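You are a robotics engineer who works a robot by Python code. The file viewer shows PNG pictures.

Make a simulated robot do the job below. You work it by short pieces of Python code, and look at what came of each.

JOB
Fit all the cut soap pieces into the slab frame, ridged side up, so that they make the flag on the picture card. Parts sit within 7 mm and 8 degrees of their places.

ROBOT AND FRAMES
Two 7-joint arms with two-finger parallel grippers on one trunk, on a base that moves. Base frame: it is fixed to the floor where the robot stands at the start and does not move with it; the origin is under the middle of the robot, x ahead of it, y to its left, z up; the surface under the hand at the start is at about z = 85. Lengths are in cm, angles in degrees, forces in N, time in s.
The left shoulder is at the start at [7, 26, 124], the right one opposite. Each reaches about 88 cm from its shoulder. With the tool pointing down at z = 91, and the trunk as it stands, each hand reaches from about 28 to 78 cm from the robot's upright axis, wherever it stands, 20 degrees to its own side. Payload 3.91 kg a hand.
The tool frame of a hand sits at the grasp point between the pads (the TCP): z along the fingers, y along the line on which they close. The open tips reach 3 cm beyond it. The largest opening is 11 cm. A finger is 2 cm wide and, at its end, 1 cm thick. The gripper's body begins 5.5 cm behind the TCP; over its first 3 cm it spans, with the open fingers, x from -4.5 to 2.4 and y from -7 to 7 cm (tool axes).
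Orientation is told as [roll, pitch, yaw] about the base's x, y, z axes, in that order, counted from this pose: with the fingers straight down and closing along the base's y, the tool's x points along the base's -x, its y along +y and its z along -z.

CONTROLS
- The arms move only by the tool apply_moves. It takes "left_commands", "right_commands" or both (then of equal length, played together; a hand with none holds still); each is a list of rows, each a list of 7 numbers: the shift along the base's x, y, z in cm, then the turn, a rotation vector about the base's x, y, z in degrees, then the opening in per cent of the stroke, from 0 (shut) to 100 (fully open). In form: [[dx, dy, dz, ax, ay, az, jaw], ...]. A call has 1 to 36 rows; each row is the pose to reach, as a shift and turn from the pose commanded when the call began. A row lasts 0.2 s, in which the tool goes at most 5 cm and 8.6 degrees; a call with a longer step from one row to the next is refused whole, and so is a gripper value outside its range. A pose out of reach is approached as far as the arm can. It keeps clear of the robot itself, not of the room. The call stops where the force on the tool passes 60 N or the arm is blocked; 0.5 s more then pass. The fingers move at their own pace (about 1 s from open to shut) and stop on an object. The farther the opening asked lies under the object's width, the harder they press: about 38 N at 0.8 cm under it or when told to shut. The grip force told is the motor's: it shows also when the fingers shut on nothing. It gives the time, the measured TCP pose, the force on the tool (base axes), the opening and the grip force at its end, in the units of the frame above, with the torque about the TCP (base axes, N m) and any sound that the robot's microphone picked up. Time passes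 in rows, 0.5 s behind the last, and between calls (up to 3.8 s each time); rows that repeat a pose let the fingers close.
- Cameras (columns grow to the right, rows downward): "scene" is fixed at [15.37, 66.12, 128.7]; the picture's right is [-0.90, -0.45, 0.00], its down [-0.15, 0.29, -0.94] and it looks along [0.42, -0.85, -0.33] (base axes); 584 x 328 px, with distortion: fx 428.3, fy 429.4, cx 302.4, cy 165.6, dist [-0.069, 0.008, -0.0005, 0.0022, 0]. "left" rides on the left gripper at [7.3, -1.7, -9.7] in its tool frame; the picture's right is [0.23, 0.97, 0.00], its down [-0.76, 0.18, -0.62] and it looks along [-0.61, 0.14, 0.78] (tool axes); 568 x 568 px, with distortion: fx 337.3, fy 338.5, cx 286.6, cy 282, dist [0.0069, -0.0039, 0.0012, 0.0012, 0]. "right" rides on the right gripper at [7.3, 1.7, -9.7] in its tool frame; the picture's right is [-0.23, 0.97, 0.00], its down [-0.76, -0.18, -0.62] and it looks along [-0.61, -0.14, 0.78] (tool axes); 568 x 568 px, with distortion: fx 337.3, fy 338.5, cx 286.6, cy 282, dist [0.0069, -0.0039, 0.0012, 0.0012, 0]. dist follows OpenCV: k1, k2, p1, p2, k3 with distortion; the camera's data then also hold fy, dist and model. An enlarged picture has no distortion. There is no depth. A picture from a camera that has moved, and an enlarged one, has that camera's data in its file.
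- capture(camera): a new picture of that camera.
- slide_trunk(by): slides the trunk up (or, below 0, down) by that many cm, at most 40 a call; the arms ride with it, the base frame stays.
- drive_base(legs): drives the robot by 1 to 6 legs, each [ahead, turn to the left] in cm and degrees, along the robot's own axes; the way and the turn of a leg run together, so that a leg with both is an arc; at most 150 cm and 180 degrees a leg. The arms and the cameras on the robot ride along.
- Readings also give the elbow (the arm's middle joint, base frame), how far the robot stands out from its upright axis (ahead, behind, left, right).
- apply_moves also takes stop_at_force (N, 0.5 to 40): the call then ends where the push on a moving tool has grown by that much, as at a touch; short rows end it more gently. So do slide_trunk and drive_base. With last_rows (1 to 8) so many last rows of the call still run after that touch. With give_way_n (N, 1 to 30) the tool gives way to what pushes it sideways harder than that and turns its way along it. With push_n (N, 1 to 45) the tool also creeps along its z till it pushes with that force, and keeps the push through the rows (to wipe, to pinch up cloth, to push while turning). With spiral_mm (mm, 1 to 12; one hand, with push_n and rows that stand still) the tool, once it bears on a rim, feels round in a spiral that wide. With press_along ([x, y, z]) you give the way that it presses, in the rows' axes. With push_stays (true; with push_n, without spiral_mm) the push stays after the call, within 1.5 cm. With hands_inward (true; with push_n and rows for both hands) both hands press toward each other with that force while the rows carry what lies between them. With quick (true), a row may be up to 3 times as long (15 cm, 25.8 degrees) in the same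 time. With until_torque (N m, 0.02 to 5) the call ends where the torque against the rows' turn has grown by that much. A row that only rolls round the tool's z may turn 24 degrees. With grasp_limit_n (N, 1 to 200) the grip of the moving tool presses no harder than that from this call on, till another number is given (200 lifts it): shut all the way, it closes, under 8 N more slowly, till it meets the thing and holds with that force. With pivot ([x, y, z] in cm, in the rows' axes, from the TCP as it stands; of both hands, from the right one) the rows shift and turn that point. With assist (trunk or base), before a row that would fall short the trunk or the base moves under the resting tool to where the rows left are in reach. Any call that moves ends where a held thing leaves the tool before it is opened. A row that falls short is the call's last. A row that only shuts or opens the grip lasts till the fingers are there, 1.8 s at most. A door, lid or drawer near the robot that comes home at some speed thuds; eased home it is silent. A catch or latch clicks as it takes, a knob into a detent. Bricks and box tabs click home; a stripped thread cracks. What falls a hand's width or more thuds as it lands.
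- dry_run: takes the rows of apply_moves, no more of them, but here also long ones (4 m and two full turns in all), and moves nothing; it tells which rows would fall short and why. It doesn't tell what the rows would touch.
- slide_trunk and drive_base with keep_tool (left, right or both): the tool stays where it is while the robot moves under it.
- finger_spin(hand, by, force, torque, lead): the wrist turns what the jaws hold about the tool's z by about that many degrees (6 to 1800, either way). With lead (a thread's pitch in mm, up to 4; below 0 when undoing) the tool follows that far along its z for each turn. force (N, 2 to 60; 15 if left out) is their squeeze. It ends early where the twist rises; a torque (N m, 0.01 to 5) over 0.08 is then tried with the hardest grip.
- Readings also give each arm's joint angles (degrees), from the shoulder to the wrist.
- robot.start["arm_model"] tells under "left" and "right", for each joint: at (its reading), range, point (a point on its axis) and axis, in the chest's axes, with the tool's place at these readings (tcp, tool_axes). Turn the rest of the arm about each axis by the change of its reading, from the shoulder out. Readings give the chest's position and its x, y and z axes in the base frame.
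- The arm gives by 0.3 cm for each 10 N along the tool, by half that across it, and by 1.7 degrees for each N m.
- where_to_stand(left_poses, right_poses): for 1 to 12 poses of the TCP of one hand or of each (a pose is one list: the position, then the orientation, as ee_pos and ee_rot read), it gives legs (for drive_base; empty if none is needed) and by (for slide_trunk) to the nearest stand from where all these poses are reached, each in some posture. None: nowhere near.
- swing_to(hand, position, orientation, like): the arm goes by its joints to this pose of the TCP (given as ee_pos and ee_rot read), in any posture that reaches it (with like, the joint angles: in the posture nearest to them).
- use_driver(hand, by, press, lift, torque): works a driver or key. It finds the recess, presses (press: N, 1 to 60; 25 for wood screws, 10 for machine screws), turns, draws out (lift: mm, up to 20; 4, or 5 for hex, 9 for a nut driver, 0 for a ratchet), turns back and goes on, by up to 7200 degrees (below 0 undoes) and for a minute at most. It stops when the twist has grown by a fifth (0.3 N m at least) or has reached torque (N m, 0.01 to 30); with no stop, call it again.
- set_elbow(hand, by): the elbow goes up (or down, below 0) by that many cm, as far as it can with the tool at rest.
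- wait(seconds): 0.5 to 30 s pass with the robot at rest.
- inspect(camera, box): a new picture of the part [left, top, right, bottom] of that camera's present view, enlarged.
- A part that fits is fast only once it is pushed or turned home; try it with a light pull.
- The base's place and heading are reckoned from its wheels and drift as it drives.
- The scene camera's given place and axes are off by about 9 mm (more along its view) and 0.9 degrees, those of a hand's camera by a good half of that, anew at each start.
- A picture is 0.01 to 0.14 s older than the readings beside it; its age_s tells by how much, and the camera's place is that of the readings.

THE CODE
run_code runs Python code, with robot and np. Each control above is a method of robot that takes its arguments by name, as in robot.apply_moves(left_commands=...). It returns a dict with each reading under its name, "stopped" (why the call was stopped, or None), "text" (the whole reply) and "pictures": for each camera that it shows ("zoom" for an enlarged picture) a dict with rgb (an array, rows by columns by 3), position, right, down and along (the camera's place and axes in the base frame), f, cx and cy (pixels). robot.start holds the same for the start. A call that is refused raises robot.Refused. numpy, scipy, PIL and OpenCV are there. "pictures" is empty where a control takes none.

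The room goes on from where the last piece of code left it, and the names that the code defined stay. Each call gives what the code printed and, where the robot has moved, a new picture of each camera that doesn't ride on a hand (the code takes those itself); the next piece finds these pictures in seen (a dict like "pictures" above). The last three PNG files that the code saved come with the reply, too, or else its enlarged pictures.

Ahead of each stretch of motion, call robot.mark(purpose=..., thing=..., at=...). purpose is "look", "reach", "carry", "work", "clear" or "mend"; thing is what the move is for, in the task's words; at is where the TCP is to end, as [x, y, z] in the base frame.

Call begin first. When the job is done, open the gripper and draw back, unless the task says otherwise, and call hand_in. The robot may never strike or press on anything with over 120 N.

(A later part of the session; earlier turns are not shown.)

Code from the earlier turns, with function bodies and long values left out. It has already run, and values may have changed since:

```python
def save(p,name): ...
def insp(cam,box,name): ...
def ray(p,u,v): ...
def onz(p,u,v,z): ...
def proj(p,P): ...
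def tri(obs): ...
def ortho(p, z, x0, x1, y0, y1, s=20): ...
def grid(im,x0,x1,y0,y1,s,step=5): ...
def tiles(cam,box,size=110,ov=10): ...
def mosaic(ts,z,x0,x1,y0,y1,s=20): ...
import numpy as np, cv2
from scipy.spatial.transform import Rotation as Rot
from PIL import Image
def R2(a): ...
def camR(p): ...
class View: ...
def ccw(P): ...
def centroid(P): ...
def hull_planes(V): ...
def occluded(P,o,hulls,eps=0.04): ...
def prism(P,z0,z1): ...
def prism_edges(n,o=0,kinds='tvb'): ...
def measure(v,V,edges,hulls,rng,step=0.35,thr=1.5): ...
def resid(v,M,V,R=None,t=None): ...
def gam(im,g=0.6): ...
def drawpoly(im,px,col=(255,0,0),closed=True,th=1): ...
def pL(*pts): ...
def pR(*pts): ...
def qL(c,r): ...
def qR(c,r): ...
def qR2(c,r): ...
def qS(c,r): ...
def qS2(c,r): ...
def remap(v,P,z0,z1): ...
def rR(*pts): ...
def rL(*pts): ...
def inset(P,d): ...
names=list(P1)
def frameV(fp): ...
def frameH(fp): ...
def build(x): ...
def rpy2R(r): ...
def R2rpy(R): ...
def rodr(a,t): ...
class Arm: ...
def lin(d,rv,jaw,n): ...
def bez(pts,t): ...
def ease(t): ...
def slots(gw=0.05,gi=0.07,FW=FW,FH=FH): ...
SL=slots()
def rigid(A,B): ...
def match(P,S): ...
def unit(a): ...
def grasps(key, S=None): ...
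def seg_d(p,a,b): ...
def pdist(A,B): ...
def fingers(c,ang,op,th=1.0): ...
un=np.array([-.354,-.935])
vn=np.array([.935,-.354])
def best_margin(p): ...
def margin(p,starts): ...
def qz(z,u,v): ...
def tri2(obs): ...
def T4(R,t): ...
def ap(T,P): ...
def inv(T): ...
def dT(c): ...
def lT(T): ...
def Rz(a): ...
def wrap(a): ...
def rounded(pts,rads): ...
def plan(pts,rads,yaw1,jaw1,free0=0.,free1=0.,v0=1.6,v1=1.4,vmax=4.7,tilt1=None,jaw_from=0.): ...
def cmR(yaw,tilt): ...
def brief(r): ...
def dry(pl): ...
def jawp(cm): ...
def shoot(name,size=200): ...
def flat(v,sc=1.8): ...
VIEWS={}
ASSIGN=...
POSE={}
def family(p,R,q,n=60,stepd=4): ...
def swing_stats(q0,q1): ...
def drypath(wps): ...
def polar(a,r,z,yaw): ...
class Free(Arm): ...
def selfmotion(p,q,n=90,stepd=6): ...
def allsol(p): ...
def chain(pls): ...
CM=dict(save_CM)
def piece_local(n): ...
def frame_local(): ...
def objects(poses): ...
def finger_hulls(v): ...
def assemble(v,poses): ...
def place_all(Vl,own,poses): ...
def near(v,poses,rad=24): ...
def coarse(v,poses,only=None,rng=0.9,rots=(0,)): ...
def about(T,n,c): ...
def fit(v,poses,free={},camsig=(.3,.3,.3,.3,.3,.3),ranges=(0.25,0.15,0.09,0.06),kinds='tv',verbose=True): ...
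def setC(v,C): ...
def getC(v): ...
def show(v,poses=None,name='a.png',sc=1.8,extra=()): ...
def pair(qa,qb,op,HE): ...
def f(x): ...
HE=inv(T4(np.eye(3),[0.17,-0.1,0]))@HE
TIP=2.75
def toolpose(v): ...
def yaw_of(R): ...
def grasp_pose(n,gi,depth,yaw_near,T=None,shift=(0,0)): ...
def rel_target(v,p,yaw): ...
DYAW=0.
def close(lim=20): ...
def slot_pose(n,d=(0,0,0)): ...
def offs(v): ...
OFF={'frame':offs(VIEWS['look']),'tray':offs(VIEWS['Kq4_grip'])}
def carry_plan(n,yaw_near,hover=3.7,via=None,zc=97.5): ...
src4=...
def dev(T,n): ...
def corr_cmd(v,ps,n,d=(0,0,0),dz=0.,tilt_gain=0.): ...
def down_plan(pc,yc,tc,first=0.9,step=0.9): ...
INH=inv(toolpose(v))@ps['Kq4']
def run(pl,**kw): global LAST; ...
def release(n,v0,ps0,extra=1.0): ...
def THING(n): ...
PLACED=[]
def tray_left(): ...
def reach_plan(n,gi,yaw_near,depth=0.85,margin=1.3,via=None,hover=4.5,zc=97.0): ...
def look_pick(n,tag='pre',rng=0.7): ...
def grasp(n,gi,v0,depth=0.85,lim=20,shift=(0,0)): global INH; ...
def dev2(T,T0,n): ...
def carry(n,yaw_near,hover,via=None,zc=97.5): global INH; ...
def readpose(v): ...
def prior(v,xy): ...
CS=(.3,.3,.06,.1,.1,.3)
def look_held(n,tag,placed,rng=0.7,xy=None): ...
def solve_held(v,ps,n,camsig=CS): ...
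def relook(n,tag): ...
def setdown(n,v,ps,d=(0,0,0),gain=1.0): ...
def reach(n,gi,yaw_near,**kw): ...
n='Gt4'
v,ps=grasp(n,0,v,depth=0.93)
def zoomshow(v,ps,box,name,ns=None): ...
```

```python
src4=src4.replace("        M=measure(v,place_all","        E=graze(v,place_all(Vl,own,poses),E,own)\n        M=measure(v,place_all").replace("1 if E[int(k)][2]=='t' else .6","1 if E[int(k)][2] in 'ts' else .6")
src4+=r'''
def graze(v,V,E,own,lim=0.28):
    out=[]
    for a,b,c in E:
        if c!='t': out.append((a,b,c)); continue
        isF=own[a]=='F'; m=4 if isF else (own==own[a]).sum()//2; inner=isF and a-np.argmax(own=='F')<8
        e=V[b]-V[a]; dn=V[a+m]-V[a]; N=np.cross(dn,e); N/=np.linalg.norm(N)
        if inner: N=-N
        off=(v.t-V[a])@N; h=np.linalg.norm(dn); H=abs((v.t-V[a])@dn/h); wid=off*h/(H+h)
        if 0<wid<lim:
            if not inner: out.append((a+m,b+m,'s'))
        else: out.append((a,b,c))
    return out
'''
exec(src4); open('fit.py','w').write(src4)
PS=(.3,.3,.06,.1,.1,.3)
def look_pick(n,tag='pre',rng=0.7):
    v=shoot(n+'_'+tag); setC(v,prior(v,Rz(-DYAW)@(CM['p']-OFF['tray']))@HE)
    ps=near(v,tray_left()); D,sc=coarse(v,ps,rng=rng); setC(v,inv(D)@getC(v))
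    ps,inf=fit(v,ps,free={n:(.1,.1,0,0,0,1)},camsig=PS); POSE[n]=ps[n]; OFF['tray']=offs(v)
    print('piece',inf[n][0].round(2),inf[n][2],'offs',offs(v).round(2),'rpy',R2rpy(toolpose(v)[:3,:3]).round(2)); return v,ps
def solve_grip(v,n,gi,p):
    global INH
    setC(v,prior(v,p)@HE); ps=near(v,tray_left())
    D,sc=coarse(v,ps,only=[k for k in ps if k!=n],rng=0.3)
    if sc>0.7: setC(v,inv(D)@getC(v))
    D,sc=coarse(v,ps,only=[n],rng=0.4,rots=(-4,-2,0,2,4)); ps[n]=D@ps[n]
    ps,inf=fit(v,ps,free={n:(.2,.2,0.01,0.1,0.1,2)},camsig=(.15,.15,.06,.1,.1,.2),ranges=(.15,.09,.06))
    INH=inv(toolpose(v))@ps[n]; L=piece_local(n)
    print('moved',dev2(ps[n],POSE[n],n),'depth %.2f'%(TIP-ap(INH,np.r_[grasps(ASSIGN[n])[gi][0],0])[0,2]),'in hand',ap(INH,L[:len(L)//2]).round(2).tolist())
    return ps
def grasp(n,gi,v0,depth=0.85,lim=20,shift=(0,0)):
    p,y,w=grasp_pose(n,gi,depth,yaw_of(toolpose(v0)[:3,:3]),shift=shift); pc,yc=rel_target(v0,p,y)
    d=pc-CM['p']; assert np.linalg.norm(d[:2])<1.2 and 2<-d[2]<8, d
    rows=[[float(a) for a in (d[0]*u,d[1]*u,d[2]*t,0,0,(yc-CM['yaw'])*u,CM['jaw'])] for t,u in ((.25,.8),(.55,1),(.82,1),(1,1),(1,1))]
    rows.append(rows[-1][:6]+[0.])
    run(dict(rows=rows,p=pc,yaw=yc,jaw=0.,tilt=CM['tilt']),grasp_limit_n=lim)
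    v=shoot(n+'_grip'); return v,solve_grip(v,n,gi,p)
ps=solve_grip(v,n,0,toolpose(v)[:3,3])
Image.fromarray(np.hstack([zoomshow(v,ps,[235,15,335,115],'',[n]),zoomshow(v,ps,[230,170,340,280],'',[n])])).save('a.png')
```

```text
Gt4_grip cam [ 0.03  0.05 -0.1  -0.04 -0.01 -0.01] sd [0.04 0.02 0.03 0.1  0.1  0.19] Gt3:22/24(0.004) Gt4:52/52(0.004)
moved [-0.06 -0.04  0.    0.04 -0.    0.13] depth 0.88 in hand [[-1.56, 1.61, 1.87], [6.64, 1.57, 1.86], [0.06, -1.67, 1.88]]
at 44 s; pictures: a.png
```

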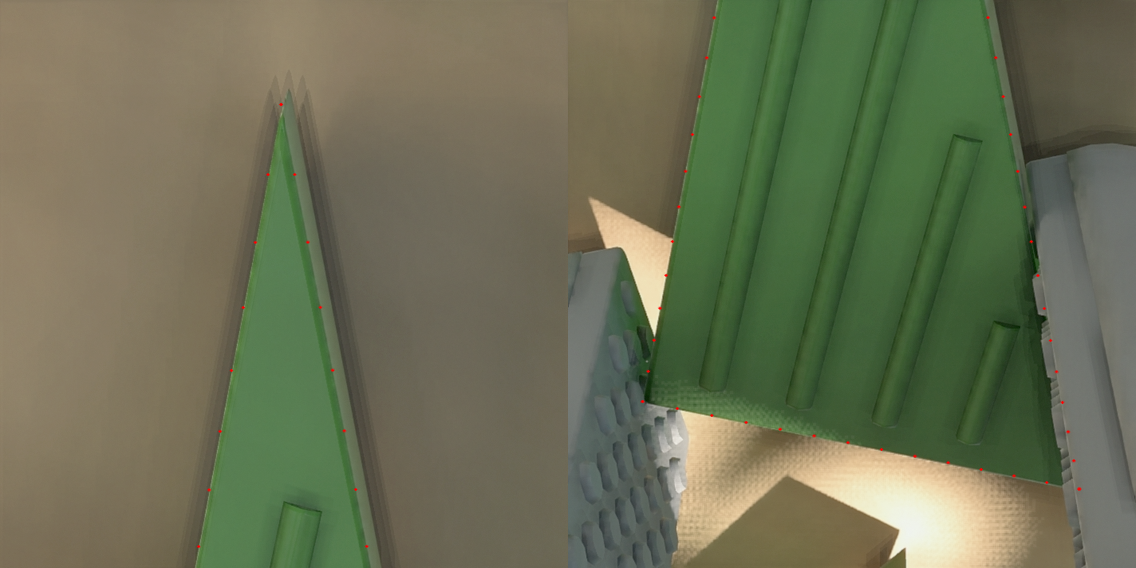

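```python
v,ps=carry(n,82,3.0); show(v,ps)
```

```text
t 46.8 stopped None pos [ 41.41 -65.38  93.77] rot [0.0, -0.1, 81.3] err [-0.14 -0.13 -0.13] [ 0.1  -0.02 -0.  ] F [-0.1, 0.6, -0.3] T [0.04, 0.04, 0.02] open 3.17 18.4 q [95.2, 72.4, -126.2, 76.0, -59.8, 8.9, 14.2] chest [0.03, -0.03, 132.22]
Gt4_hover cam [ 0.01 -0.02 -0.08  0.1   0.01 -0.04] sd [0.02 0.02 0.02 0.08 0.09 0.08] F:58/61(0.006) Kq3:35/35(0.007)
slip [ 0.03  0.01 -0.   -0.01 -0.03  0.71] 44 tool rpy [ 0.09 -0.31 81.31] offs [0.22 0.67 0.24] 
dev [ 0.114 -0.006  2.773 -0.422  0.107  0.716]
at 47 s; pictures: scene, a.png
```

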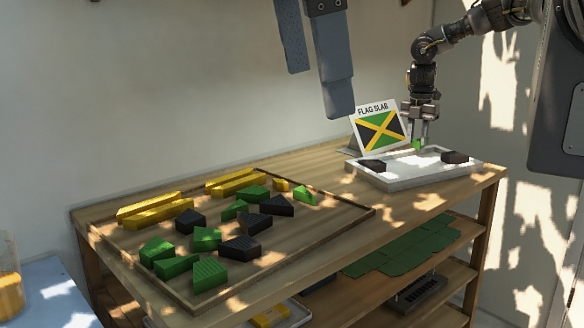

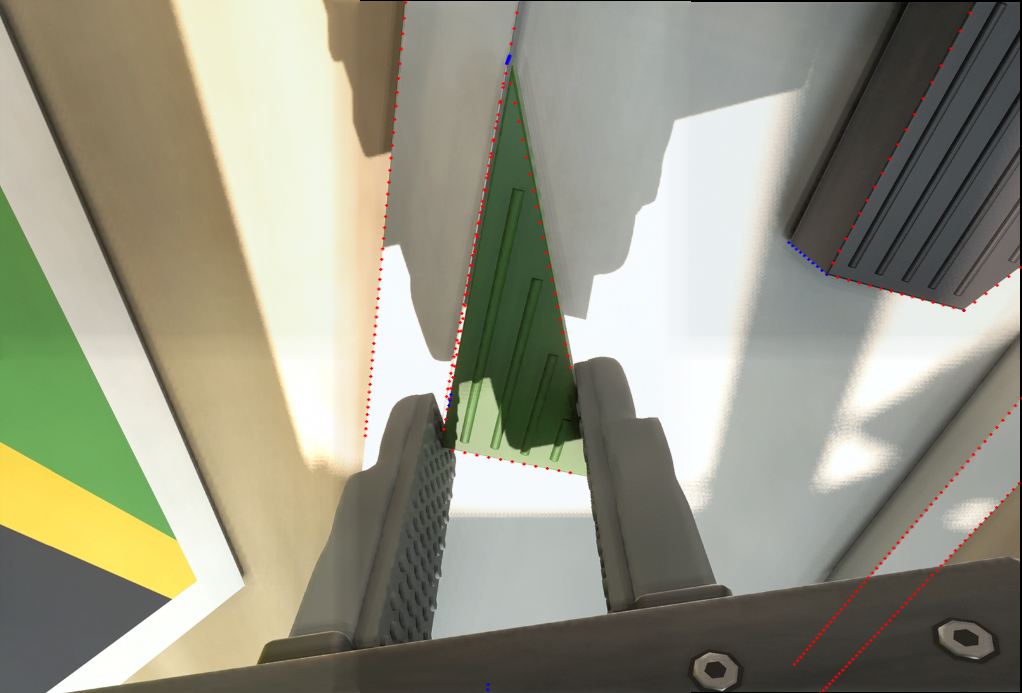

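```python
def solve_held(v,ps,n,camsig=CS):
    global INH
    free={k:(.015,.015,0,0,0,.15) for k in ps if k not in ('F',n)}
    ps,inf=fit(v,ps,free=free,camsig=camsig,skip=(n,)); ps[n]=toolpose(v)@INH; keep=(v.M,v.res)
    p2,i2=fit(v,ps,free={n:(.03,.03,.01,.1,.1,.25)},camsig=(0,)*6,only=(n,),ranges=(.05,.04),verbose=False)
    g_=VIEWS[n+'_grip']; n0=((g_.own[g_.M[:,0].astype(int)]==n)&(np.abs(g_.res)<.03)).sum()
    if not i2 or i2[n][2]<0.7*n0:
        print('!!! held piece: few edges where expected')
    v.poses=dict(ps)
    Tt=toolpose(v); print('slip',i2[n][0].round(2) if i2 else None,i2[n][2] if i2 else 0,'/',n0,'tool rpy',R2rpy(Tt[:3,:3]).round(2),'offs',offs(v).round(2),'\ndev',dev(ps[n],n).round(3))
    OFF['frame']=offs(v); return ps
ps[n]=toolpose(v)@INH; setC(v,prior(v,toolpose(v)[:3,3])@HE); ps=solve_held(v,ps,n)
pc,yc,tc=corr_cmd(v,ps,n,d=(0,-0.06,0),dz=0.4); print(pc-CM['p'],yc-CM['yaw'])
r=run(down_plan(pc,yc,tc,first=.5),stop_at_force=5)
v,ps=relook(n,'low'); show(v,ps)
```

```text
Gt4_hover cam [-0.01 -0.   -0.07  0.06  0.   -0.08] sd [0.01 0.02 0.02 0.08 0.09 0.07] F:58/61(0.005) Kq3:35/35(0.005)
slip [ 0.    0.01  0.    0.01  0.01 -0.06] 49 / 52 tool rpy [ 7.000e-02 -2.700e-01  8.126e+01] offs [0.23 0.67 0.23] 
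dev [ 0.149 -0.025  2.787 -0.415  0.069 -0.038]
[ 0.06241007  0.13562218 -2.38726487] 0.03782167418428628
t 48.3 stopped None pos [ 41.6 -65.1  91.4] rot [0.1, -0.1, 81.3] err [-0.01  0.02 -0.12] [ 0.11  0.08 -0.04] F [0.1, -0.3, 0.1] T [-0.02, -0.01, 0.02] open 3.17 18.6 q [90.8, 71.0, -126.1, 74.6, -55.8, 9.2, 15.1] chest [0.06, -0.04, 132.22]
Gt4_low cam [-0.04 -0.02 -0.13  0.03 -0.04 -0.08] sd [0.01 0.02 0.02 0.09 0.1  0.09] F:30/33(0.004) Kq3:28/28(0.002)
slip [-0.    0.01  0.    0.01  0.01 -0.04] 47 / 52 tool rpy [ 0.11 -0.3  81.21] offs [0.21 0.55 0.27] 
dev [-0.109 -0.115  0.365 -0.46   0.08  -0.088]
at 48 s; pictures: scene, a.png
```

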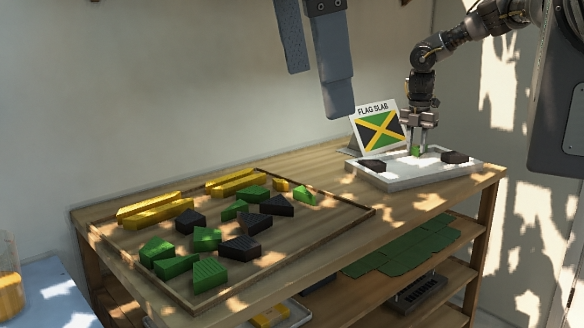

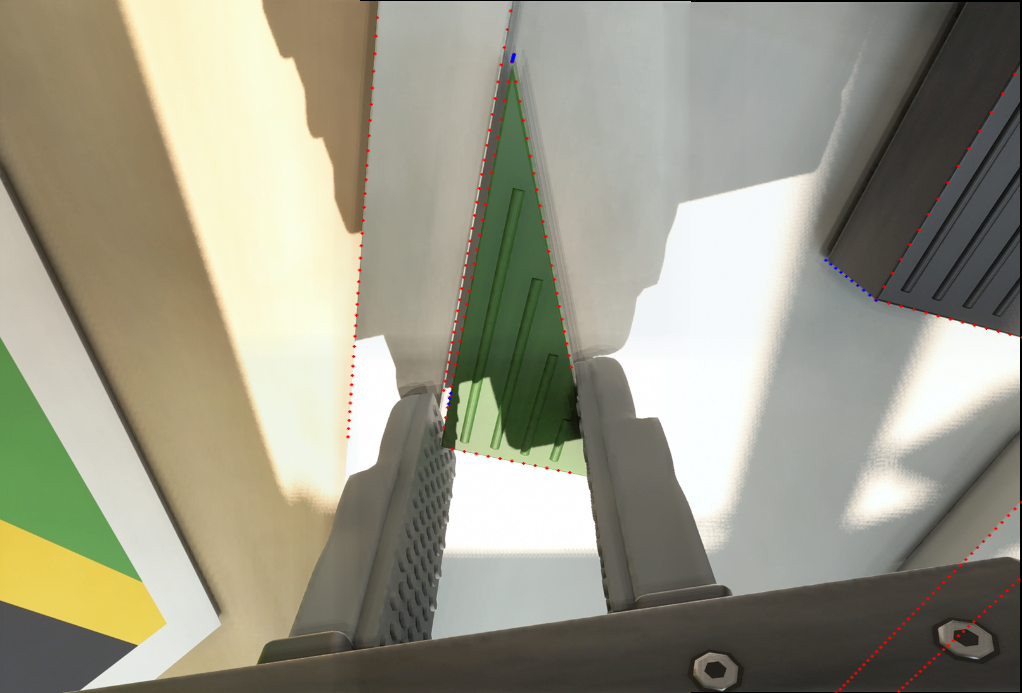

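```python
v,ps=setdown(n,v,ps); show(v,ps)
Image.fromarray(np.hstack([zoomshow(v,ps,[235,15,335,115],'',[n,'F']),zoomshow(v,ps,[220,150,330,260],'',[n,'F'])])).save('b.png')
```

```text
t 49.7 stopped stopped in row 3 (right hand): the force on the tool changed by as much as was asked; the commanded pose now lies on the row's line, as far along as the tool got pos [ 41.47 -65.3   91.  ] rot [0.0, -0.1, 81.3] err [-0.18 -0.02  0.05] [ 0.1  -0.02 -0.13] F [-0.3, -0.1, 0.0] T [0.02, -0.02, 0.0] open 3.17 18.4 q [89.9, 70.5, -126.0, 73.6, -55.0, 9.7, 14.9] chest [0.04, -0.01, 132.21]
    stopped in row 3 (right hand) : the force on the tool changed by as much as was asked; the commanded pose now lies on the row's line, as far along as the tool got
Gt4_set cam [ 0.02  0.01 -0.09  0.01 -0.03 -0.18] sd [0.01 0.02 0.02 0.1  0.09 0.08] F:53/53(0.001) Kq3:24/24(0.002)
slip [ 0.01  0.02 -0.   -0.01 -0.03  0.09] 52 / 52 tool rpy [ 6.000e-02 -2.500e-01  8.116e+01] offs [0.15 0.54 0.16] 
dev [-0.041  0.059 -0.047 -0.397  0.053 -0.142]
at 50 s; pictures: scene, a.png, b.png
```

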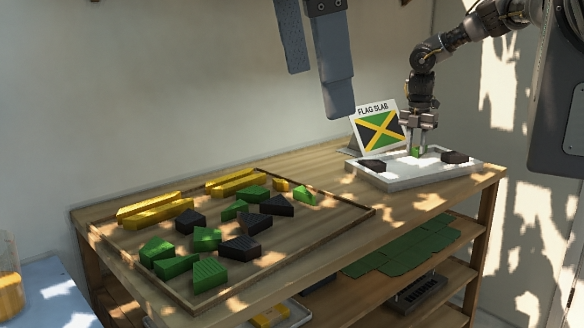

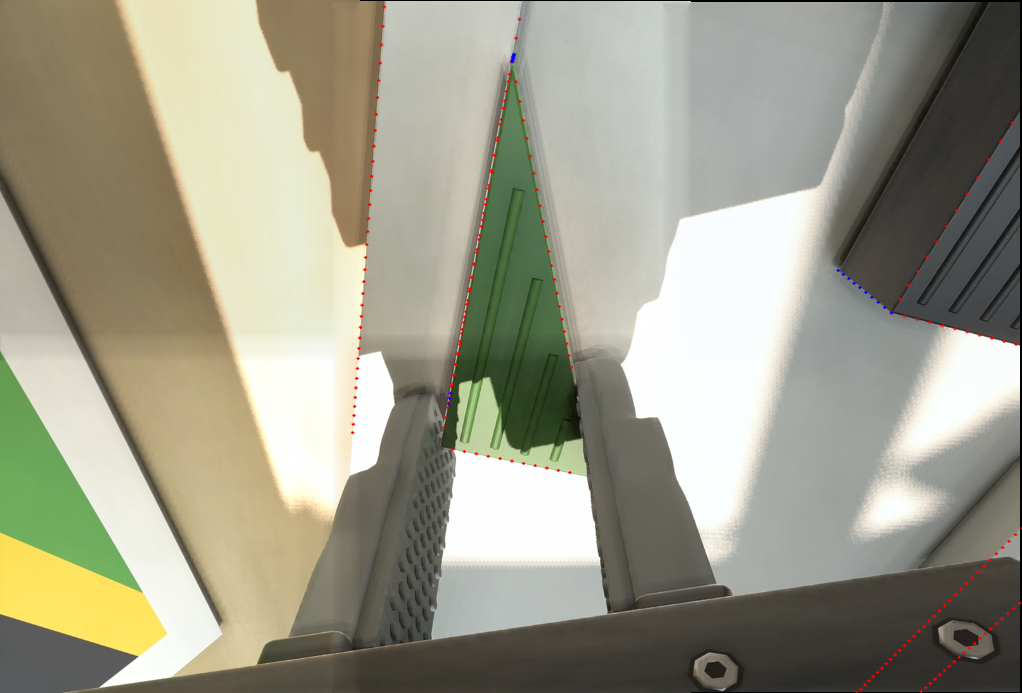

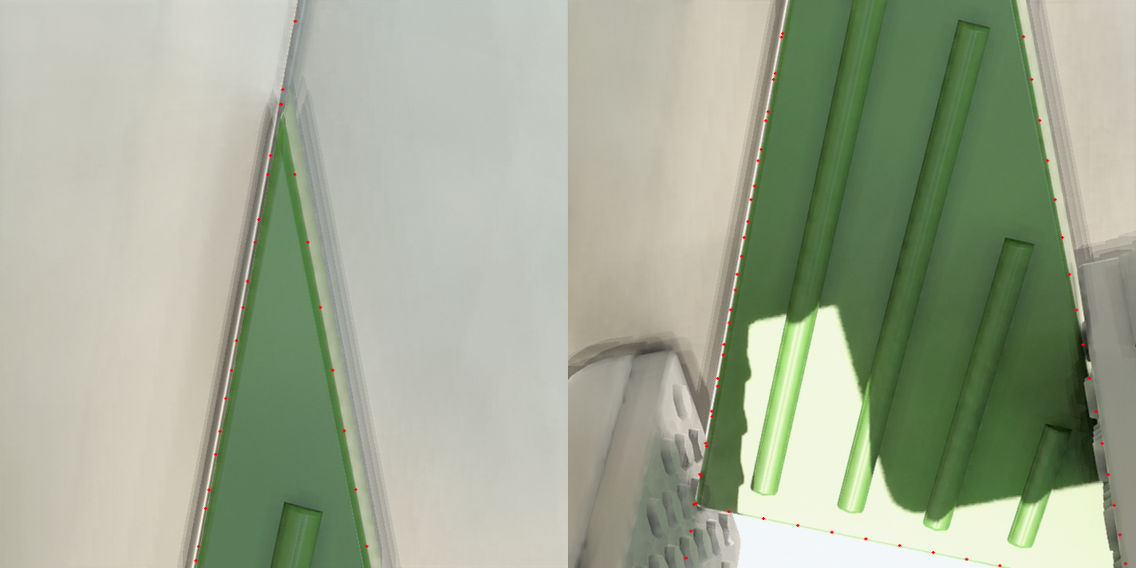

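```python
v,ps=release(n,v,ps); show(v,ps,'b.png')
def stand_T(u0,v0,h):
    return T4(Rz(h-20.7),np.r_[u0*un+v0*vn,0])
def gp(n,gi=0): return ap(POSE[n],np.r_[grasps(ASSIGN[n])[gi][0],0])[0]+[0,0,1.9]
def sp(n,gi=0): return ap(slot_pose(n),np.r_[grasps(ASSIGN[n])[gi][0],0])[0]+[0,0,1.9]
def emu(T,seq,dz=0):
    rows=[[0,0,6,0,0,0,50]]
    def add(P):
        p=ap(inv(T),P)[0]; a=np.degrees(np.arctan2(p[1]+26,p[0]-7)); p[2]-=dz
        rows.append([float(x) for x in np.r_[p-CM['p'],0,0,a+150-CM['yaw'],50]])
    for n in seq:
        a,b=gp(n),sp(n); a1,b1=np.r_[a[:2],97.5],np.r_[b[:2],97.5]
        for P in (a1,a,a1,(a1+b1)/2+np.r_[3*vn,0],b1,b,b1): add(P)
    add((a1+b1)/2+np.r_[3*vn,0]); add(a1)
    try: return robot.dry_run(right_commands=rows)['text'][:140]
    except robot.Refused as e: return str(e)
for st in [(-9,7,35),(-9,7,42),(-9,7,48),(-6,7,55)]:
    T=stand_T(*st); sh=ap(T,[7,-26,0])[0]; print(st,'shoulder u,v',(sh[:2]@un).round(1),(sh[:2]@vn).round(1))
    for n_ in ['Kq1','Gq1','Gt1','Gq4','Gt3','Y3','Y2','Y1']:
        a,b=[ap(inv(T),P)[0][:2]-[7,-26] for P in (gp(n_),sp(n_))]
        print('  ',n_,'pick r%.0f a%.0f place r%.0f a%.0f'%(np.hypot(*a),np.degrees(np.arctan2(a[1],a[0])),np.hypot(*b),np.degrees(np.arctan2(b[1],b[0]))),emu(T,[n_]))
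```

```text
t 50.2 stopped None pos [ 41.5 -65.3  91. ] rot [0.0, -0.1, 81.3] err [-0.15 -0.02  0.  ] [ 0.1  -0.02 -0.13] F [0.6, -0.3, -0.1] T [-0.02, 0.02, 0.02] open 4.16 0.0 q [89.9, 70.5, -126.0, 73.6, -55.0, 9.7, 15.0] chest [0.06, -0.02, 132.22]
    right_mean force : [-0.3, 0.38, 0.37]
Gt4_free cam [ 0.01 -0.01  0.03 -0.01 -0.02 -0.02] sd [0.02 0.02 0.02 0.1  0.1  0.08] F:42/49(0.003) Kq3:24/24(0.002) Gt4:55/62(0.005)
   Gt4 dev [-0.01   0.083 -0.004  0.     0.    -0.116] 55
(-9, 7, 35) shoulder u,v 8.3 27.7
   Kq1 pick r55 a8 place r53 a-92 every row is in reach
   Gq1 pick r59 a21 place r36 a-83 every row is in reach
   Gt1 pick r57 a27 place r42 a-94 every row is in reach
   Gq4 pick r47 a-12 place r49 a-80 every row is in reach
   Gt3 pick r38 a-21 place r46 a-70 every row is in reach
   Y3 pick r58 a-17 place r45 a-93 every row is in reach
   Y2 pick r63 a5 place r51 a-87 right hand would fall short: row 3 (row 3: joint 3 at its end (1 is at the shoulder); short by 2.5 cm and 0.0 degrees; another posture of th
   Y1 pick r67 a2 place r43 a-69 right hand would fall short: row 2, 3, 4, 5, 10 (row 2: joint 3 at its end (1 is at the shoulder); short by 5.8 cm and 7.0 degrees; another 
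(-9, 7, 42) shoulder u,v 5.6 29.6
   Kq1 pick r52 a0 place r54 a-103 every row is in reach
   Gq1 pick r56 a14 place r37 a-95 every row is in reach
   Gt1 pick r54 a20 place r43 a-105 right hand would fall short: row 6, 10 (row 6: joint 3, 4 at its end (1 is at the shoulder); short by 34.7 cm and 59.0 degrees; another post
   Gq4 pick r44 a-22 place r50 a-91 every row is in reach
   Gt3 pick r35 a-31 place r46 a-81 every row is in reach
   Y3 pick r55 a-26 place r46 a-104 every row is in reach
   Y2 pick r60 a-3 place r52 a-97 every row is in reach
   Y1 pick r64 a-6 place r43 a-80 right hand would fall short: row 2, 3, 4, 10 (row 2: joint 3 at its end (1 is at the shoulder); short by 0.5 cm and 1.0 degrees; another pos
(-9, 7, 48) shoulder u,v 3.2 31.0
   Kq1 pick r49 a-7 place r56 a-111 every row is in reach
   Gq1 pick r53 a8 place r38 a-104 every row is in reach
   Gt1 pick r51 a14 place r44 a-114 right hand would fall short: row 5, 6, 10 (row 5: joint 3, 4 at its end (1 is at the shoulder); short by 2.3 cm and 3.0 degrees; another pos
   Gq4 pick r42 a-30 place r51 a-100 every row is in reach
   Gt3 pick r34 a-41 place r47 a-91 every row is in reach
   Y3 pick r53 a-34 place r48 a-113 every row is in reach
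   Y2 pick r57 a-10 place r53 a-106 every row is in reach
   Y1 pick r62 a-13 place r43 a-90 every row is in reach
(-6, 7, 55) shoulder u,v 3.2 32.3
   Kq1 pick r48 a-13 place r55 a-119 every row is in reach
   Gq1 pick r52 a2 place r38 a-113 every row is in reach
   Gt1 pick r50 a9 place r44 a-122 right hand would fall short: row 5, 6, 7, 8, 9, 10 (row 5: joint 3, 4 at its end (1 is at the shoulder); short by 6.6 cm and 8.0 degrees; an
   Gq4 pick r40 a-37 place r50 a-108 every row is in reach
   Gt3 pick r32 a-48 place r46 a-99 every row is in reach
   Y3 pick r52 a-41 place r47 a-122 every row is in reach
   Y2 pick r56 a-16 place r53 a-114 every row is in reach
   Y1 pick r61 a-19 place r42 a-98 every row is in reach
at 50 s; pictures: scene, b.png
```

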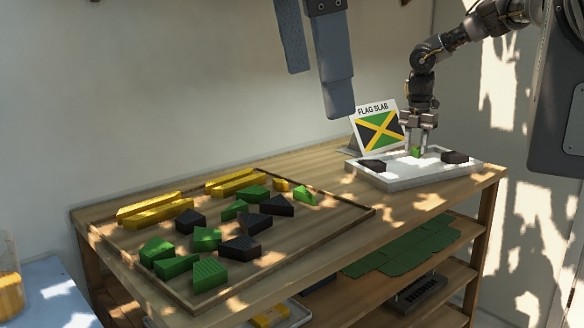

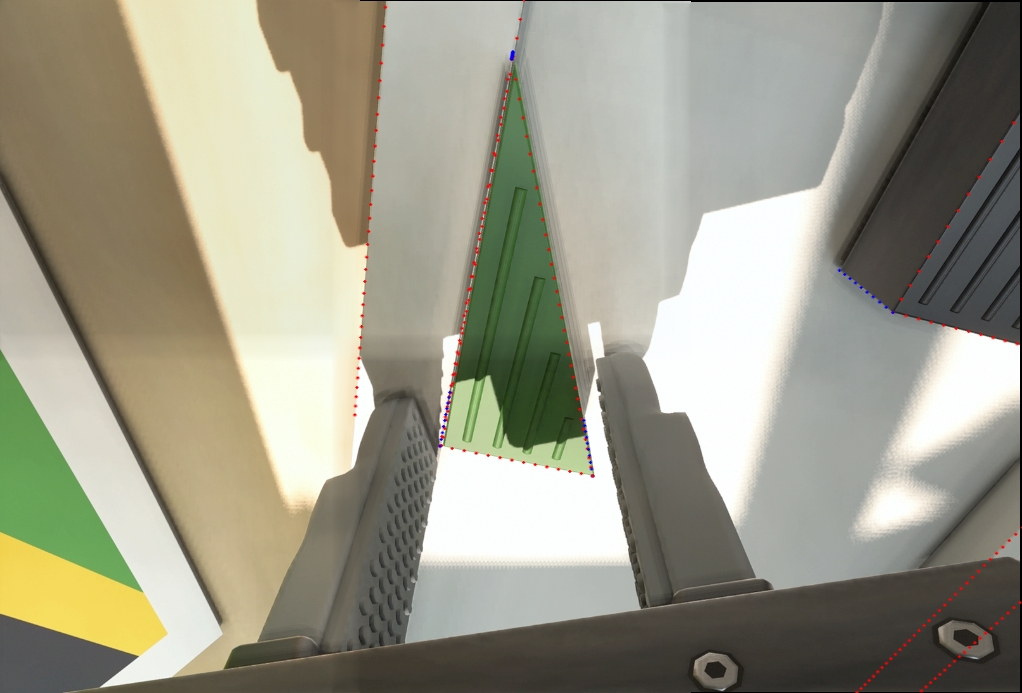

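```python
def emu(T,seq,dz=0,shift=0):
    rows=[[0,0,6,0,0,0,50]]
    def pol(P):
        p=ap(inv(T),P)[0]; return np.array([np.hypot(p[0]-7,p[1]+26),np.degrees(np.arctan2(p[1]+26,p[0]-7)),p[2]-dz])
    def add(r,a,z):
        rows.append([float(x) for x in np.r_[np.r_[np.array([7,-26])+r*unit(a),z]-CM['p'],0,0,a+150-CM['yaw'],50]])
    for n in seq:
        a,b=pol(gp(n)+np.r_[un*shift,0]),pol(sp(n)); zc=97.5-dz
        arc=[(max(a[0]+(b[0]-a[0])*t-14*t*(1-t),36),a[1]+(b[1]-a[1])*t,zc) for t in (.25,.5,.75)]
        for q in [(a[0],a[1],zc),a,(a[0],a[1],zc)]+arc+[(b[0],b[1],zc),b,(b[0],b[1],zc)]+arc[::-1]+[(a[0],a[1],zc)]: add(*q)
    try: t=robot.dry_run(right_commands=rows)['text']; return 'ok' if 'every row' in t else t[29:120]
    except robot.Refused as e: return str(e)
rest=[k for k in names if k not in PLACED]
for st,dz in [((-9,7,45),0),((-10.5,6.7,44),0),((-10.5,6.7,44),-3)]:
    T=stand_T(*st); print(st,dz)
    for n_ in rest:
        t=emu(T,[n_],dz)
        if t!='ok': print('  ',n_,t)
```

```text
(-9, 7, 45) 0
   Y1 row 3 (row 3: joint 3 at its end (1 is at the shoulder); short by 1.3 cm and 0.0 degrees; a
(-10.5, 6.7, 44) 0
(-10.5, 6.7, 44) -3
at 50 s; pictures: scene
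```

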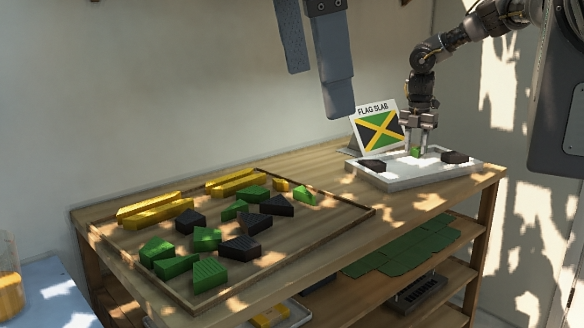

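```python
ims=[]
for w in [VIEWS['look'],VIEWS['Kq4_pre'],VIEWS['Kq3_hover']]:
    im,tp=w.ortho(0,(0,0),-90,220,220,2.3); im=im.copy()
    drawpoly(im,tp(np.array([28.4*unit(a) for a in range(0,360,10)])))
    drawpoly(im,tp(np.array([68*unit(a) for a in range(70,130,5)])),(0,0,255),False)
    ims.append(im)
Image.fromarray(np.hstack(ims)).save('a.png')
w=VIEWS['look']
for u,v_ in [(790,178),(820,140),(870,125),(888,128)]:
    print([w.backz((np.array([u,v_])/1.8-[286.6,282])/337.3,z)[0].round(1) for z in (5,10,18)])
```

```text
[array([  3.4, -26.2,   5. ]), array([  4.4, -28.1,  10. ]), array([  6.1, -31.3,  18. ])]
[array([ -2. , -28.3,   5. ]), array([ -0.8, -30.1,  10. ]), array([  1.3, -33.1,  18. ])]
[array([ -8.5, -25.6,   5. ]), array([ -6.9, -27.6,  10. ]), array([ -4.3, -30.8,  18. ])]
[array([-10.4, -23.6,   5. ]), array([ -8.7, -25.7,  10. ]), array([ -6., -29.,  18.])]
at 50 s; pictures: a.png
```

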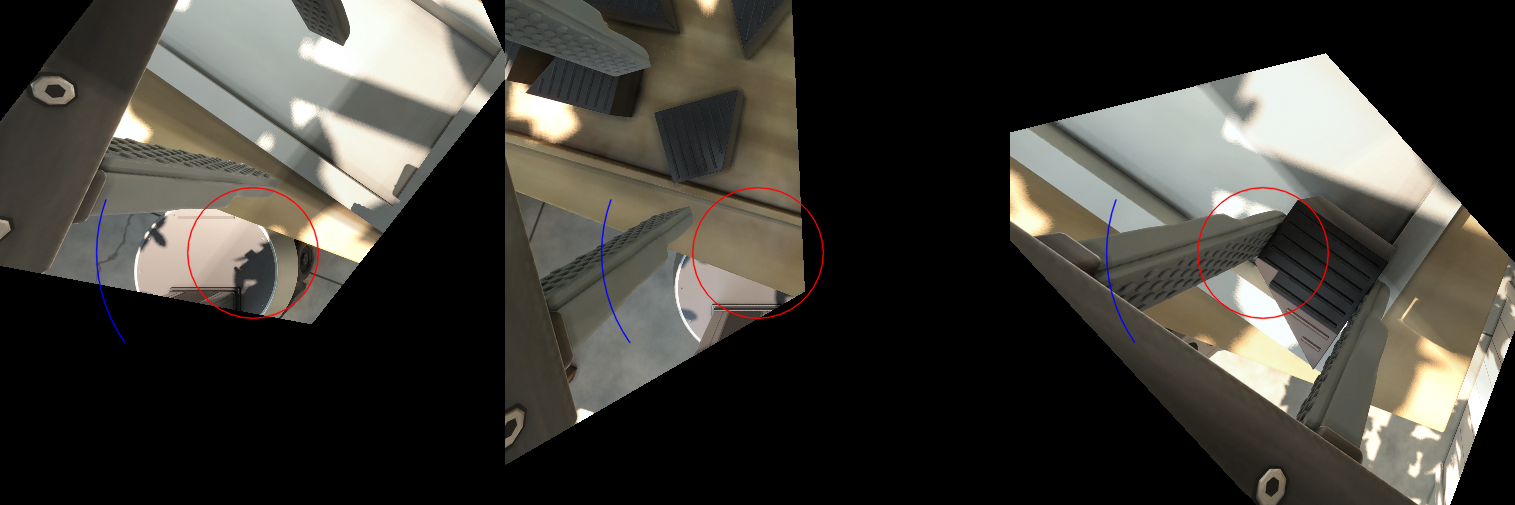

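```python
Tn=stand_T(-11,6.75,43.7)
p,y,w=grasp_pose('Kq2',0,0.85,67); pr_=ap(inv(Tn),p)[0]; pr_[2]=98.5; print(pr_,y-23)
pl=plan([np.r_[CM['p'][:2],98.5],pr_],[(5.5,8)],y-23,jawp(w+1.3),free0=2.6,jaw_from=3.0)
assert dry(pl)
robot.mark(purpose='reach',thing=THING('Kq2'),at=[float(a) for a in p])
run(pl)
r=robot.drive_base(legs=[[0,42],[7,0],[6,-19]]); LAST=r; print(r['text'])
```

```text
[ 43.20391924 -19.52202691  98.5       ] 44.22815760969323
t 53.5 stopped None pos [ 43.05 -19.49  98.47] rot [-0.2, 0.3, 44.2] err [-0.15  0.03 -0.03] [-0.35  0.08 -0.03] F [0.5, -1.0, 0.2] T [0.0, 0.0, -0.01] open 6.77 0.1 q [93.3, 28.2, -111.5, 119.3, -71.4, -7.0, 135.2] chest [0.03, -0.03, 132.27]
time: 58.2
left_ee_pos: [24.95, 51.12, 126.19]
left_ee_rot: [-8.0, 12.9, 63.3]
left_ft_force: [-1.0, -0.4, 0.1]
left_torque: [0.0, -0.06, 0.0]
left_opening: 10.99
left_finger_force: 0.0
left_joint angles: [155.8, 64.7, -122.6, 139.9, -73.7, 46.7, -150.6]
left_elbow: [1.47, 68.53, 148.41]
right_ee_pos: [57.45, 7.12, 98.5]
right_ee_rot: [0.0, 0.0, 67.5]
right_ft_force: [0.1, -0.2, -0.5]
right_torque: [-0.03, 0.02, 0.03]
right_opening: 6.77
right_finger_force: 0.0
right_joint angles: [93.1, 28.6, -111.3, 119.4, -71.1, -7.1, 134.8]
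right_elbow: [64.45, -13.72, 132.9]
trunk travel left (down, up): [-83.2, 10.8]
robot x, y, heading: [10.41, 7.93, 23.6]
stands out: [49.0, 28.4, 66.4, 48.8]
chest position: [10.09, 7.99, 131.96]
chest axes: [[0.9181, 0.3964, 0.0], [-0.3964, 0.9181, -0.0008], [-0.0003, 0.0007, 1.0]]
at 58 s; pictures: scene
```

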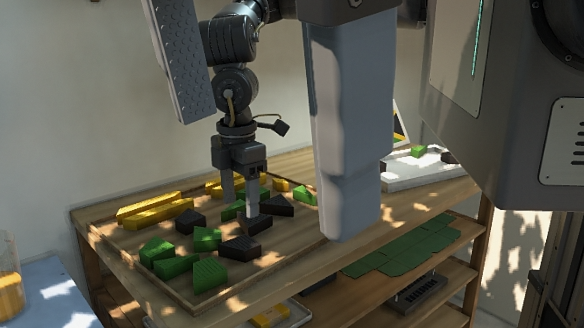

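```python
CM.update(p=np.array([57.5,7.1,98.5]),yaw=67.55)
n='Kq2'
v=shoot(n+'_pre'); setC(v,prior(v,CM['p']-OFF['tray'])@HE)
ps=near(v,tray_left()); D,sc=coarse(v,ps,rng=1.5,rots=(-2,-1,0,1,2)); print(lT(D).round(2),sc); setC(v,inv(D)@getC(v))
ps,inf=fit(v,ps,camsig=(.3,.3,.15,.2,.2,1.)); show(v,ps)
Tt=toolpose(v); Tr=readpose(v); print((Tr[:3,3]-Tt[:3,3]).round(2),Rot.from_matrix(Tr[:3,:3]@Tt[:3,:3].T).as_rotvec(degrees=True).round(2),Rot.from_matrix(v.read[:3,:3]@Tt[:3,:3].T).as_rotvec(degrees=True).round(2))
```

```text
[-0.25 -0.05  0.    0.    0.    0.  ] 1.4558211503163663
Kq2_pre cam [-0.01  0.02 -0.04 -0.03 -0.04 -0.06] sd [0.01 0.01 0.01 0.04 0.04 0.02] Gq1:27/32(0.003) Gq2:45/47(0.011) Gq3:57/68(0.009) Gt1:59/64(0.014) Gt2:17/21(0.009) Kq1:73/79(0.008) Kq2:72/77(0.005) Kt1:62/62(0.008)
[-0.23  0.19  0.01] [-0.03 -0.07  0.02] [-0.14 -0.07 -0.06]
at 58 s; pictures: a.png
```

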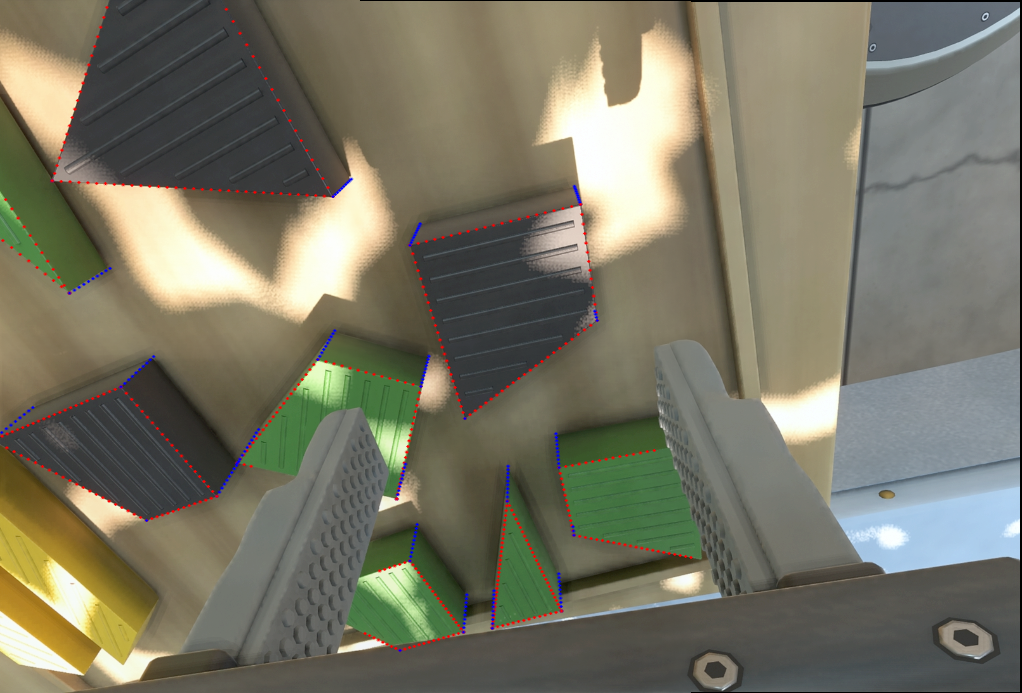

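```python
ps,inf=fit(v,ps,free={n:(.1,.1,0,0,0,1)},camsig=PS,ranges=(.09,.06)); POSE[n]=ps[n]
d_=offs(v)-OFF['tray']; OFF['tray']=offs(v); OFF['frame']=np.array([-0.02,0.55,0.05])
SH=np.array([10.41,7.93])+R2(23.6)@[7,-26]
def auto_path(a,b,zc,r_start,r_end):
    """up from a, across at zc on an arc that keeps off the shoulder, down to b"""
    need=min(37,np.linalg.norm(a[:2]-SH)-1.0,np.linalg.norm(b[:2]-SH)-1.0); m=(a[:2]+b[:2])/2
    da,db=[(p[:2]-SH)/np.linalg.norm(p[:2]-SH) for p in (a,b)]; o=(da+db)/np.linalg.norm(da+db)
    for k in np.arange(0,25,1.0):
        pts=[np.r_[a[:2],zc]]+([np.r_[m+o*k,zc]] if k else [])+[np.r_[b[:2],zc],b]
        rads=[(r_start,7)]+([(30,30)] if k else [])+[(8,r_end)]
        P=rounded([a]+pts,rads)
        if np.linalg.norm(P[:,:2]-SH,axis=1).min()>=need: break
    dc=min(seg_d(p[:2],np.array([60,-61.]),np.array([50.5,-84.])) for p in P[::10]); assert dc>10.5,dc
    return pts,rads
def carry_plan(n,yaw_near,hover=3.7,via=None,zc=97.5):
    Tt=slot_pose(n)@inv(INH); y=yaw_of(Tt[:3,:3])+DYAW; y+=360*np.round((yaw_near-y)/360)
    p=Rz(DYAW)@Tt[:3,3]+OFF['frame']; ph=p+[0,0,hover]; zc=max(zc,ph[2]+1.5)
    pts,rads=auto_path(CM['p'],ph,zc,zc-CM['p'][2]-3.4,zc-ph[2])
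    return plan(pts,rads,y,0.,free0=4.0,free1=2.0,v0=1.3,v1=1.1),p
def reach_plan(n,gi,yaw_near,depth=0.85,margin=1.3,via=None,hover=4.5,zc=97.0):
    p,y,w=grasp_pose(n,gi,depth,yaw_near-DYAW); p=Rz(DYAW)@p+OFF['tray']; ph=p+[0,0,hover]; zc=max(zc,ph[2]+1.5)
    pts,rads=auto_path(CM['p'],ph,zc,max(zc-CM['p'][2]-1.8,0.5),zc-ph[2])
    return plan(pts,rads,y+DYAW,jawp(w+margin),free0=2.6,free1=1.0,v0=1.5,v1=1.3,jaw_from=3.0),p
def grasp(n,gi,v0,depth=0.85,lim=20,shift=(0,0)):
    p,y,w=grasp_pose(n,gi,depth,yaw_of(toolpose(v0)[:3,:3]),shift=shift); pc,yc=rel_target(v0,p,y)
    d=pc-CM['p']; assert np.linalg.norm(d[:2])<1.2 and 2<-d[2]<10, d
    prof=((.25,.8),(.55,1),(.82,1),(1,1),(1,1)) if -d[2]<6 else ((.15,.6),(.4,1),(.65,1),(.87,1),(1,1),(1,1))
    rows=[[float(a) for a in (d[0]*u,d[1]*u,d[2]*t,0,0,(yc-CM['yaw'])*u,CM['jaw'])] for t,u in prof]
    rows.append(rows[-1][:6]+[0.])
    run(dict(rows=rows,p=pc,yaw=yc,jaw=0.,tilt=CM['tilt']),grasp_limit_n=lim)
    v=shoot(n+'_grip'); ps=solve_grip(v,n,gi,p)
    assert -0.3<LAST['right_opening']-w<0.15 and LAST['right_finger_force']>8
    return v,ps
v,ps=grasp(n,0,v); show(v,ps,'b.png')
v,ps=carry(n,145,3.6); show(v,ps)
```

```text
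Kq2_pre cam [-0.    0.01  0.   -0.03  0.   -0.02] sd [0.01 0.01 0.01 0.05 0.04 0.03] Gq1:26/32(0.003) Gq2:43/47(0.009) Gq3:56/68(0.010) Gt1:59/64(0.014) Gt2:17/21(0.009) Kq1:71/79(0.008) Kq2:69/77(0.004) Kt1:62/62(0.007)
t 60.6 stopped None pos [57.49  6.9  89.95] rot [0.1, 0.0, 67.4] err [ 0.02  0.08 -0.25] [0.04 0.09 0.09] F [0.6, -0.4, 0.0] T [0.0, -0.04, 0.01] open 5.36 17.2 q [82.5, 27.7, -114.0, 110.7, -66.1, -15.6, 127.0] chest [10.02, 7.95, 132.18]
    right_mean force : [-0.09, 0.46, 0.33]
Kq2_grip cam [ 0.02  0.01 -0.03 -0.02  0.01 -0.13] sd [0.02 0.01 0.02 0.09 0.07 0.07] Gq3:27/33(0.012) Kq1:13/21(0.009) Kq2:58/58(0.003) Kt1:33/35(0.005)
moved [ 0.04  0.02 -0.   -0.02  0.01 -0.17] depth 0.96 in hand [[2.11, 2.68, 1.79], [2.13, -2.74, 1.77], [-4.29, -2.77, 1.79], [-1.59, 2.66, 1.8]]
t 64.6 stopped None pos [ 45.51 -44.3   94.3 ] rot [0.3, 0.1, 145.3] err [ 0.   -0.06 -0.15] [-0.3   0.09 -0.04] F [0.1, -0.1, -0.5] T [-0.01, 0.01, -0.02] open 5.36 17.7 q [83.8, 118.2, -114.7, 117.0, -61.5, -10.8, -36.5] chest [10.03, 7.9, 132.13]
Kq2_hover cam [ 0.11 -0.05  0.05  0.07  0.14  0.  ] sd [0.02 0.01 0.01 0.05 0.07 0.05] F:104/110(0.004) Kq4:50/63(0.008)
slip [-0.   -0.01  0.01  0.03  0.04 -0.11] 55 / 58 tool rpy [  0.22  -0.19 145.39] offs [-0.18  0.55  0.1 ] 
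dev [-0.092  0.124  3.547 -0.082 -0.032  0.042]
at 65 s; pictures: scene, b.png, a.png
```

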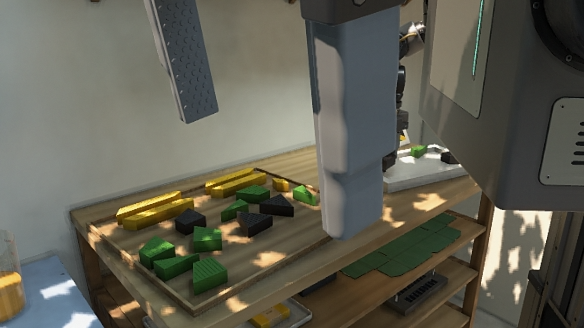

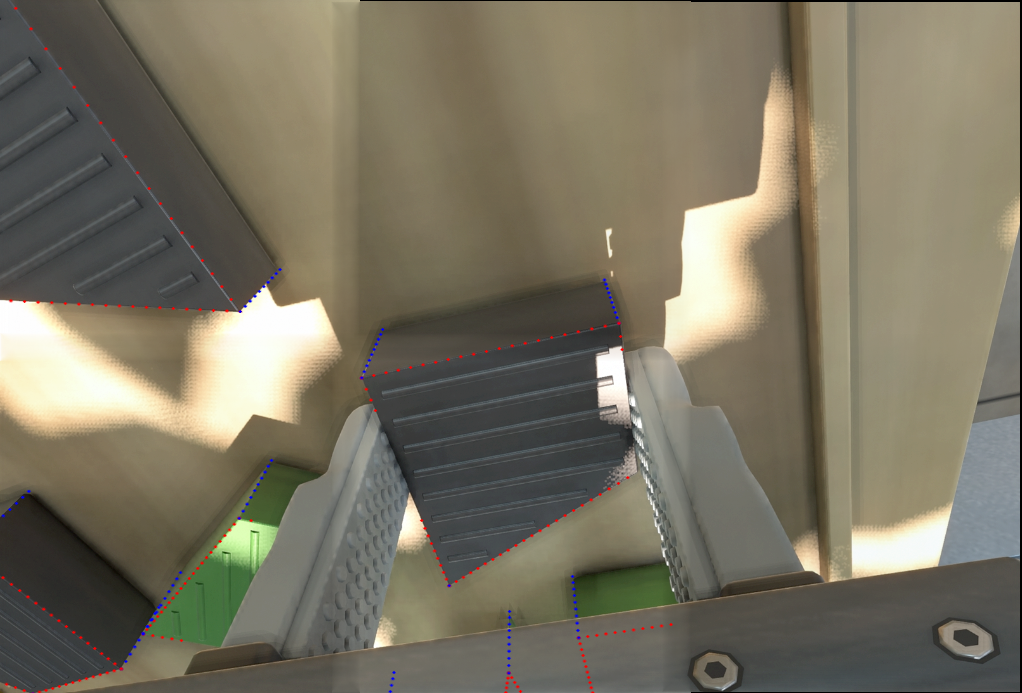

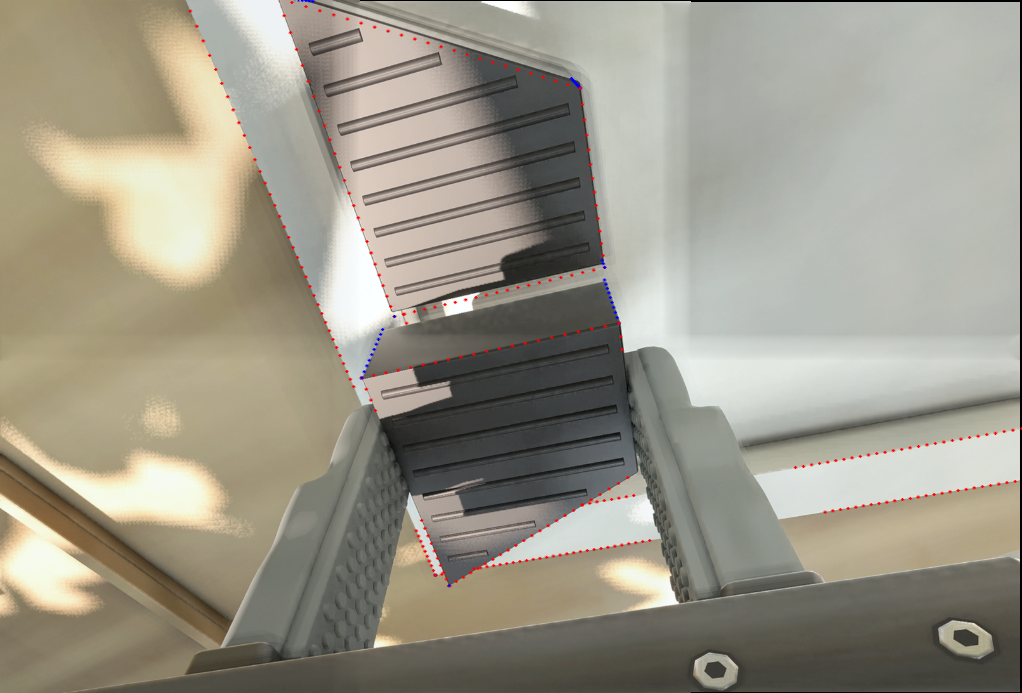

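```python
Image.fromarray(np.hstack([zoomshow(v,ps,[200,110,350,260],'',['Kq4','F']),zoomshow(v,ps,[190,0,340,150],'',['Kq4','F'])])).save('a.png')
def edge_report(v):
    M,r=v.M,v.res
    for k in np.unique(M[:,9]).astype(int):
        m=M[:,9]==k; a,b,c=v.E[k]; print(v.own[a],a-np.argmax(v.own==v.own[a]),b-np.argmax(v.own==v.own[a]),c,m.sum(),'res %.3f sd %.3f str %.1f'%(np.median(r[m]),r[m].std(),np.median(M[m,8])))
setC(v,prior(v,toolpose(v)[:3,3])@HE)
p2,inf=fit(v,ps,camsig=CS,skip=(n,),ranges=(.25,)); edge_report(v); print(ccw(SL[ASSIGN['Kq4']]))
```

```text
Kq2_hover cam [-0.03  0.    0.06  0.03 -0.02 -0.05] sd [0.01 0.01 0.01 0.05 0.07 0.04] F:102/111(0.007) Kq4:36/64(0.022)
F 0 1 t 29 res -0.015 sd 0.009 str 15.4
F 3 0 t 1 res -0.038 sd 0.000 str 21.7
F 8 9 t 43 res 0.009 sd 0.006 str 42.8
F 11 8 t 38 res 0.000 sd 0.002 str 31.7
Kq4 4 5 s 18 res 0.006 sd 0.018 str 66.7
Kq4 1 2 t 19 res -0.009 sd 0.015 str 55.8
Kq4 2 3 t 16 res 0.090 sd 0.007 str 58.4
Kq4 3 0 t 10 res -0.020 sd 0.004 str 56.1
Kq4 3 7 v 1 res -0.053 sd 0.000 str 23.3
[[-10.68    3.735]
 [-16.1     6.45 ]
 [-16.1     0.035]
 [-10.68    0.035]]
at 65 s; pictures: a.png
```

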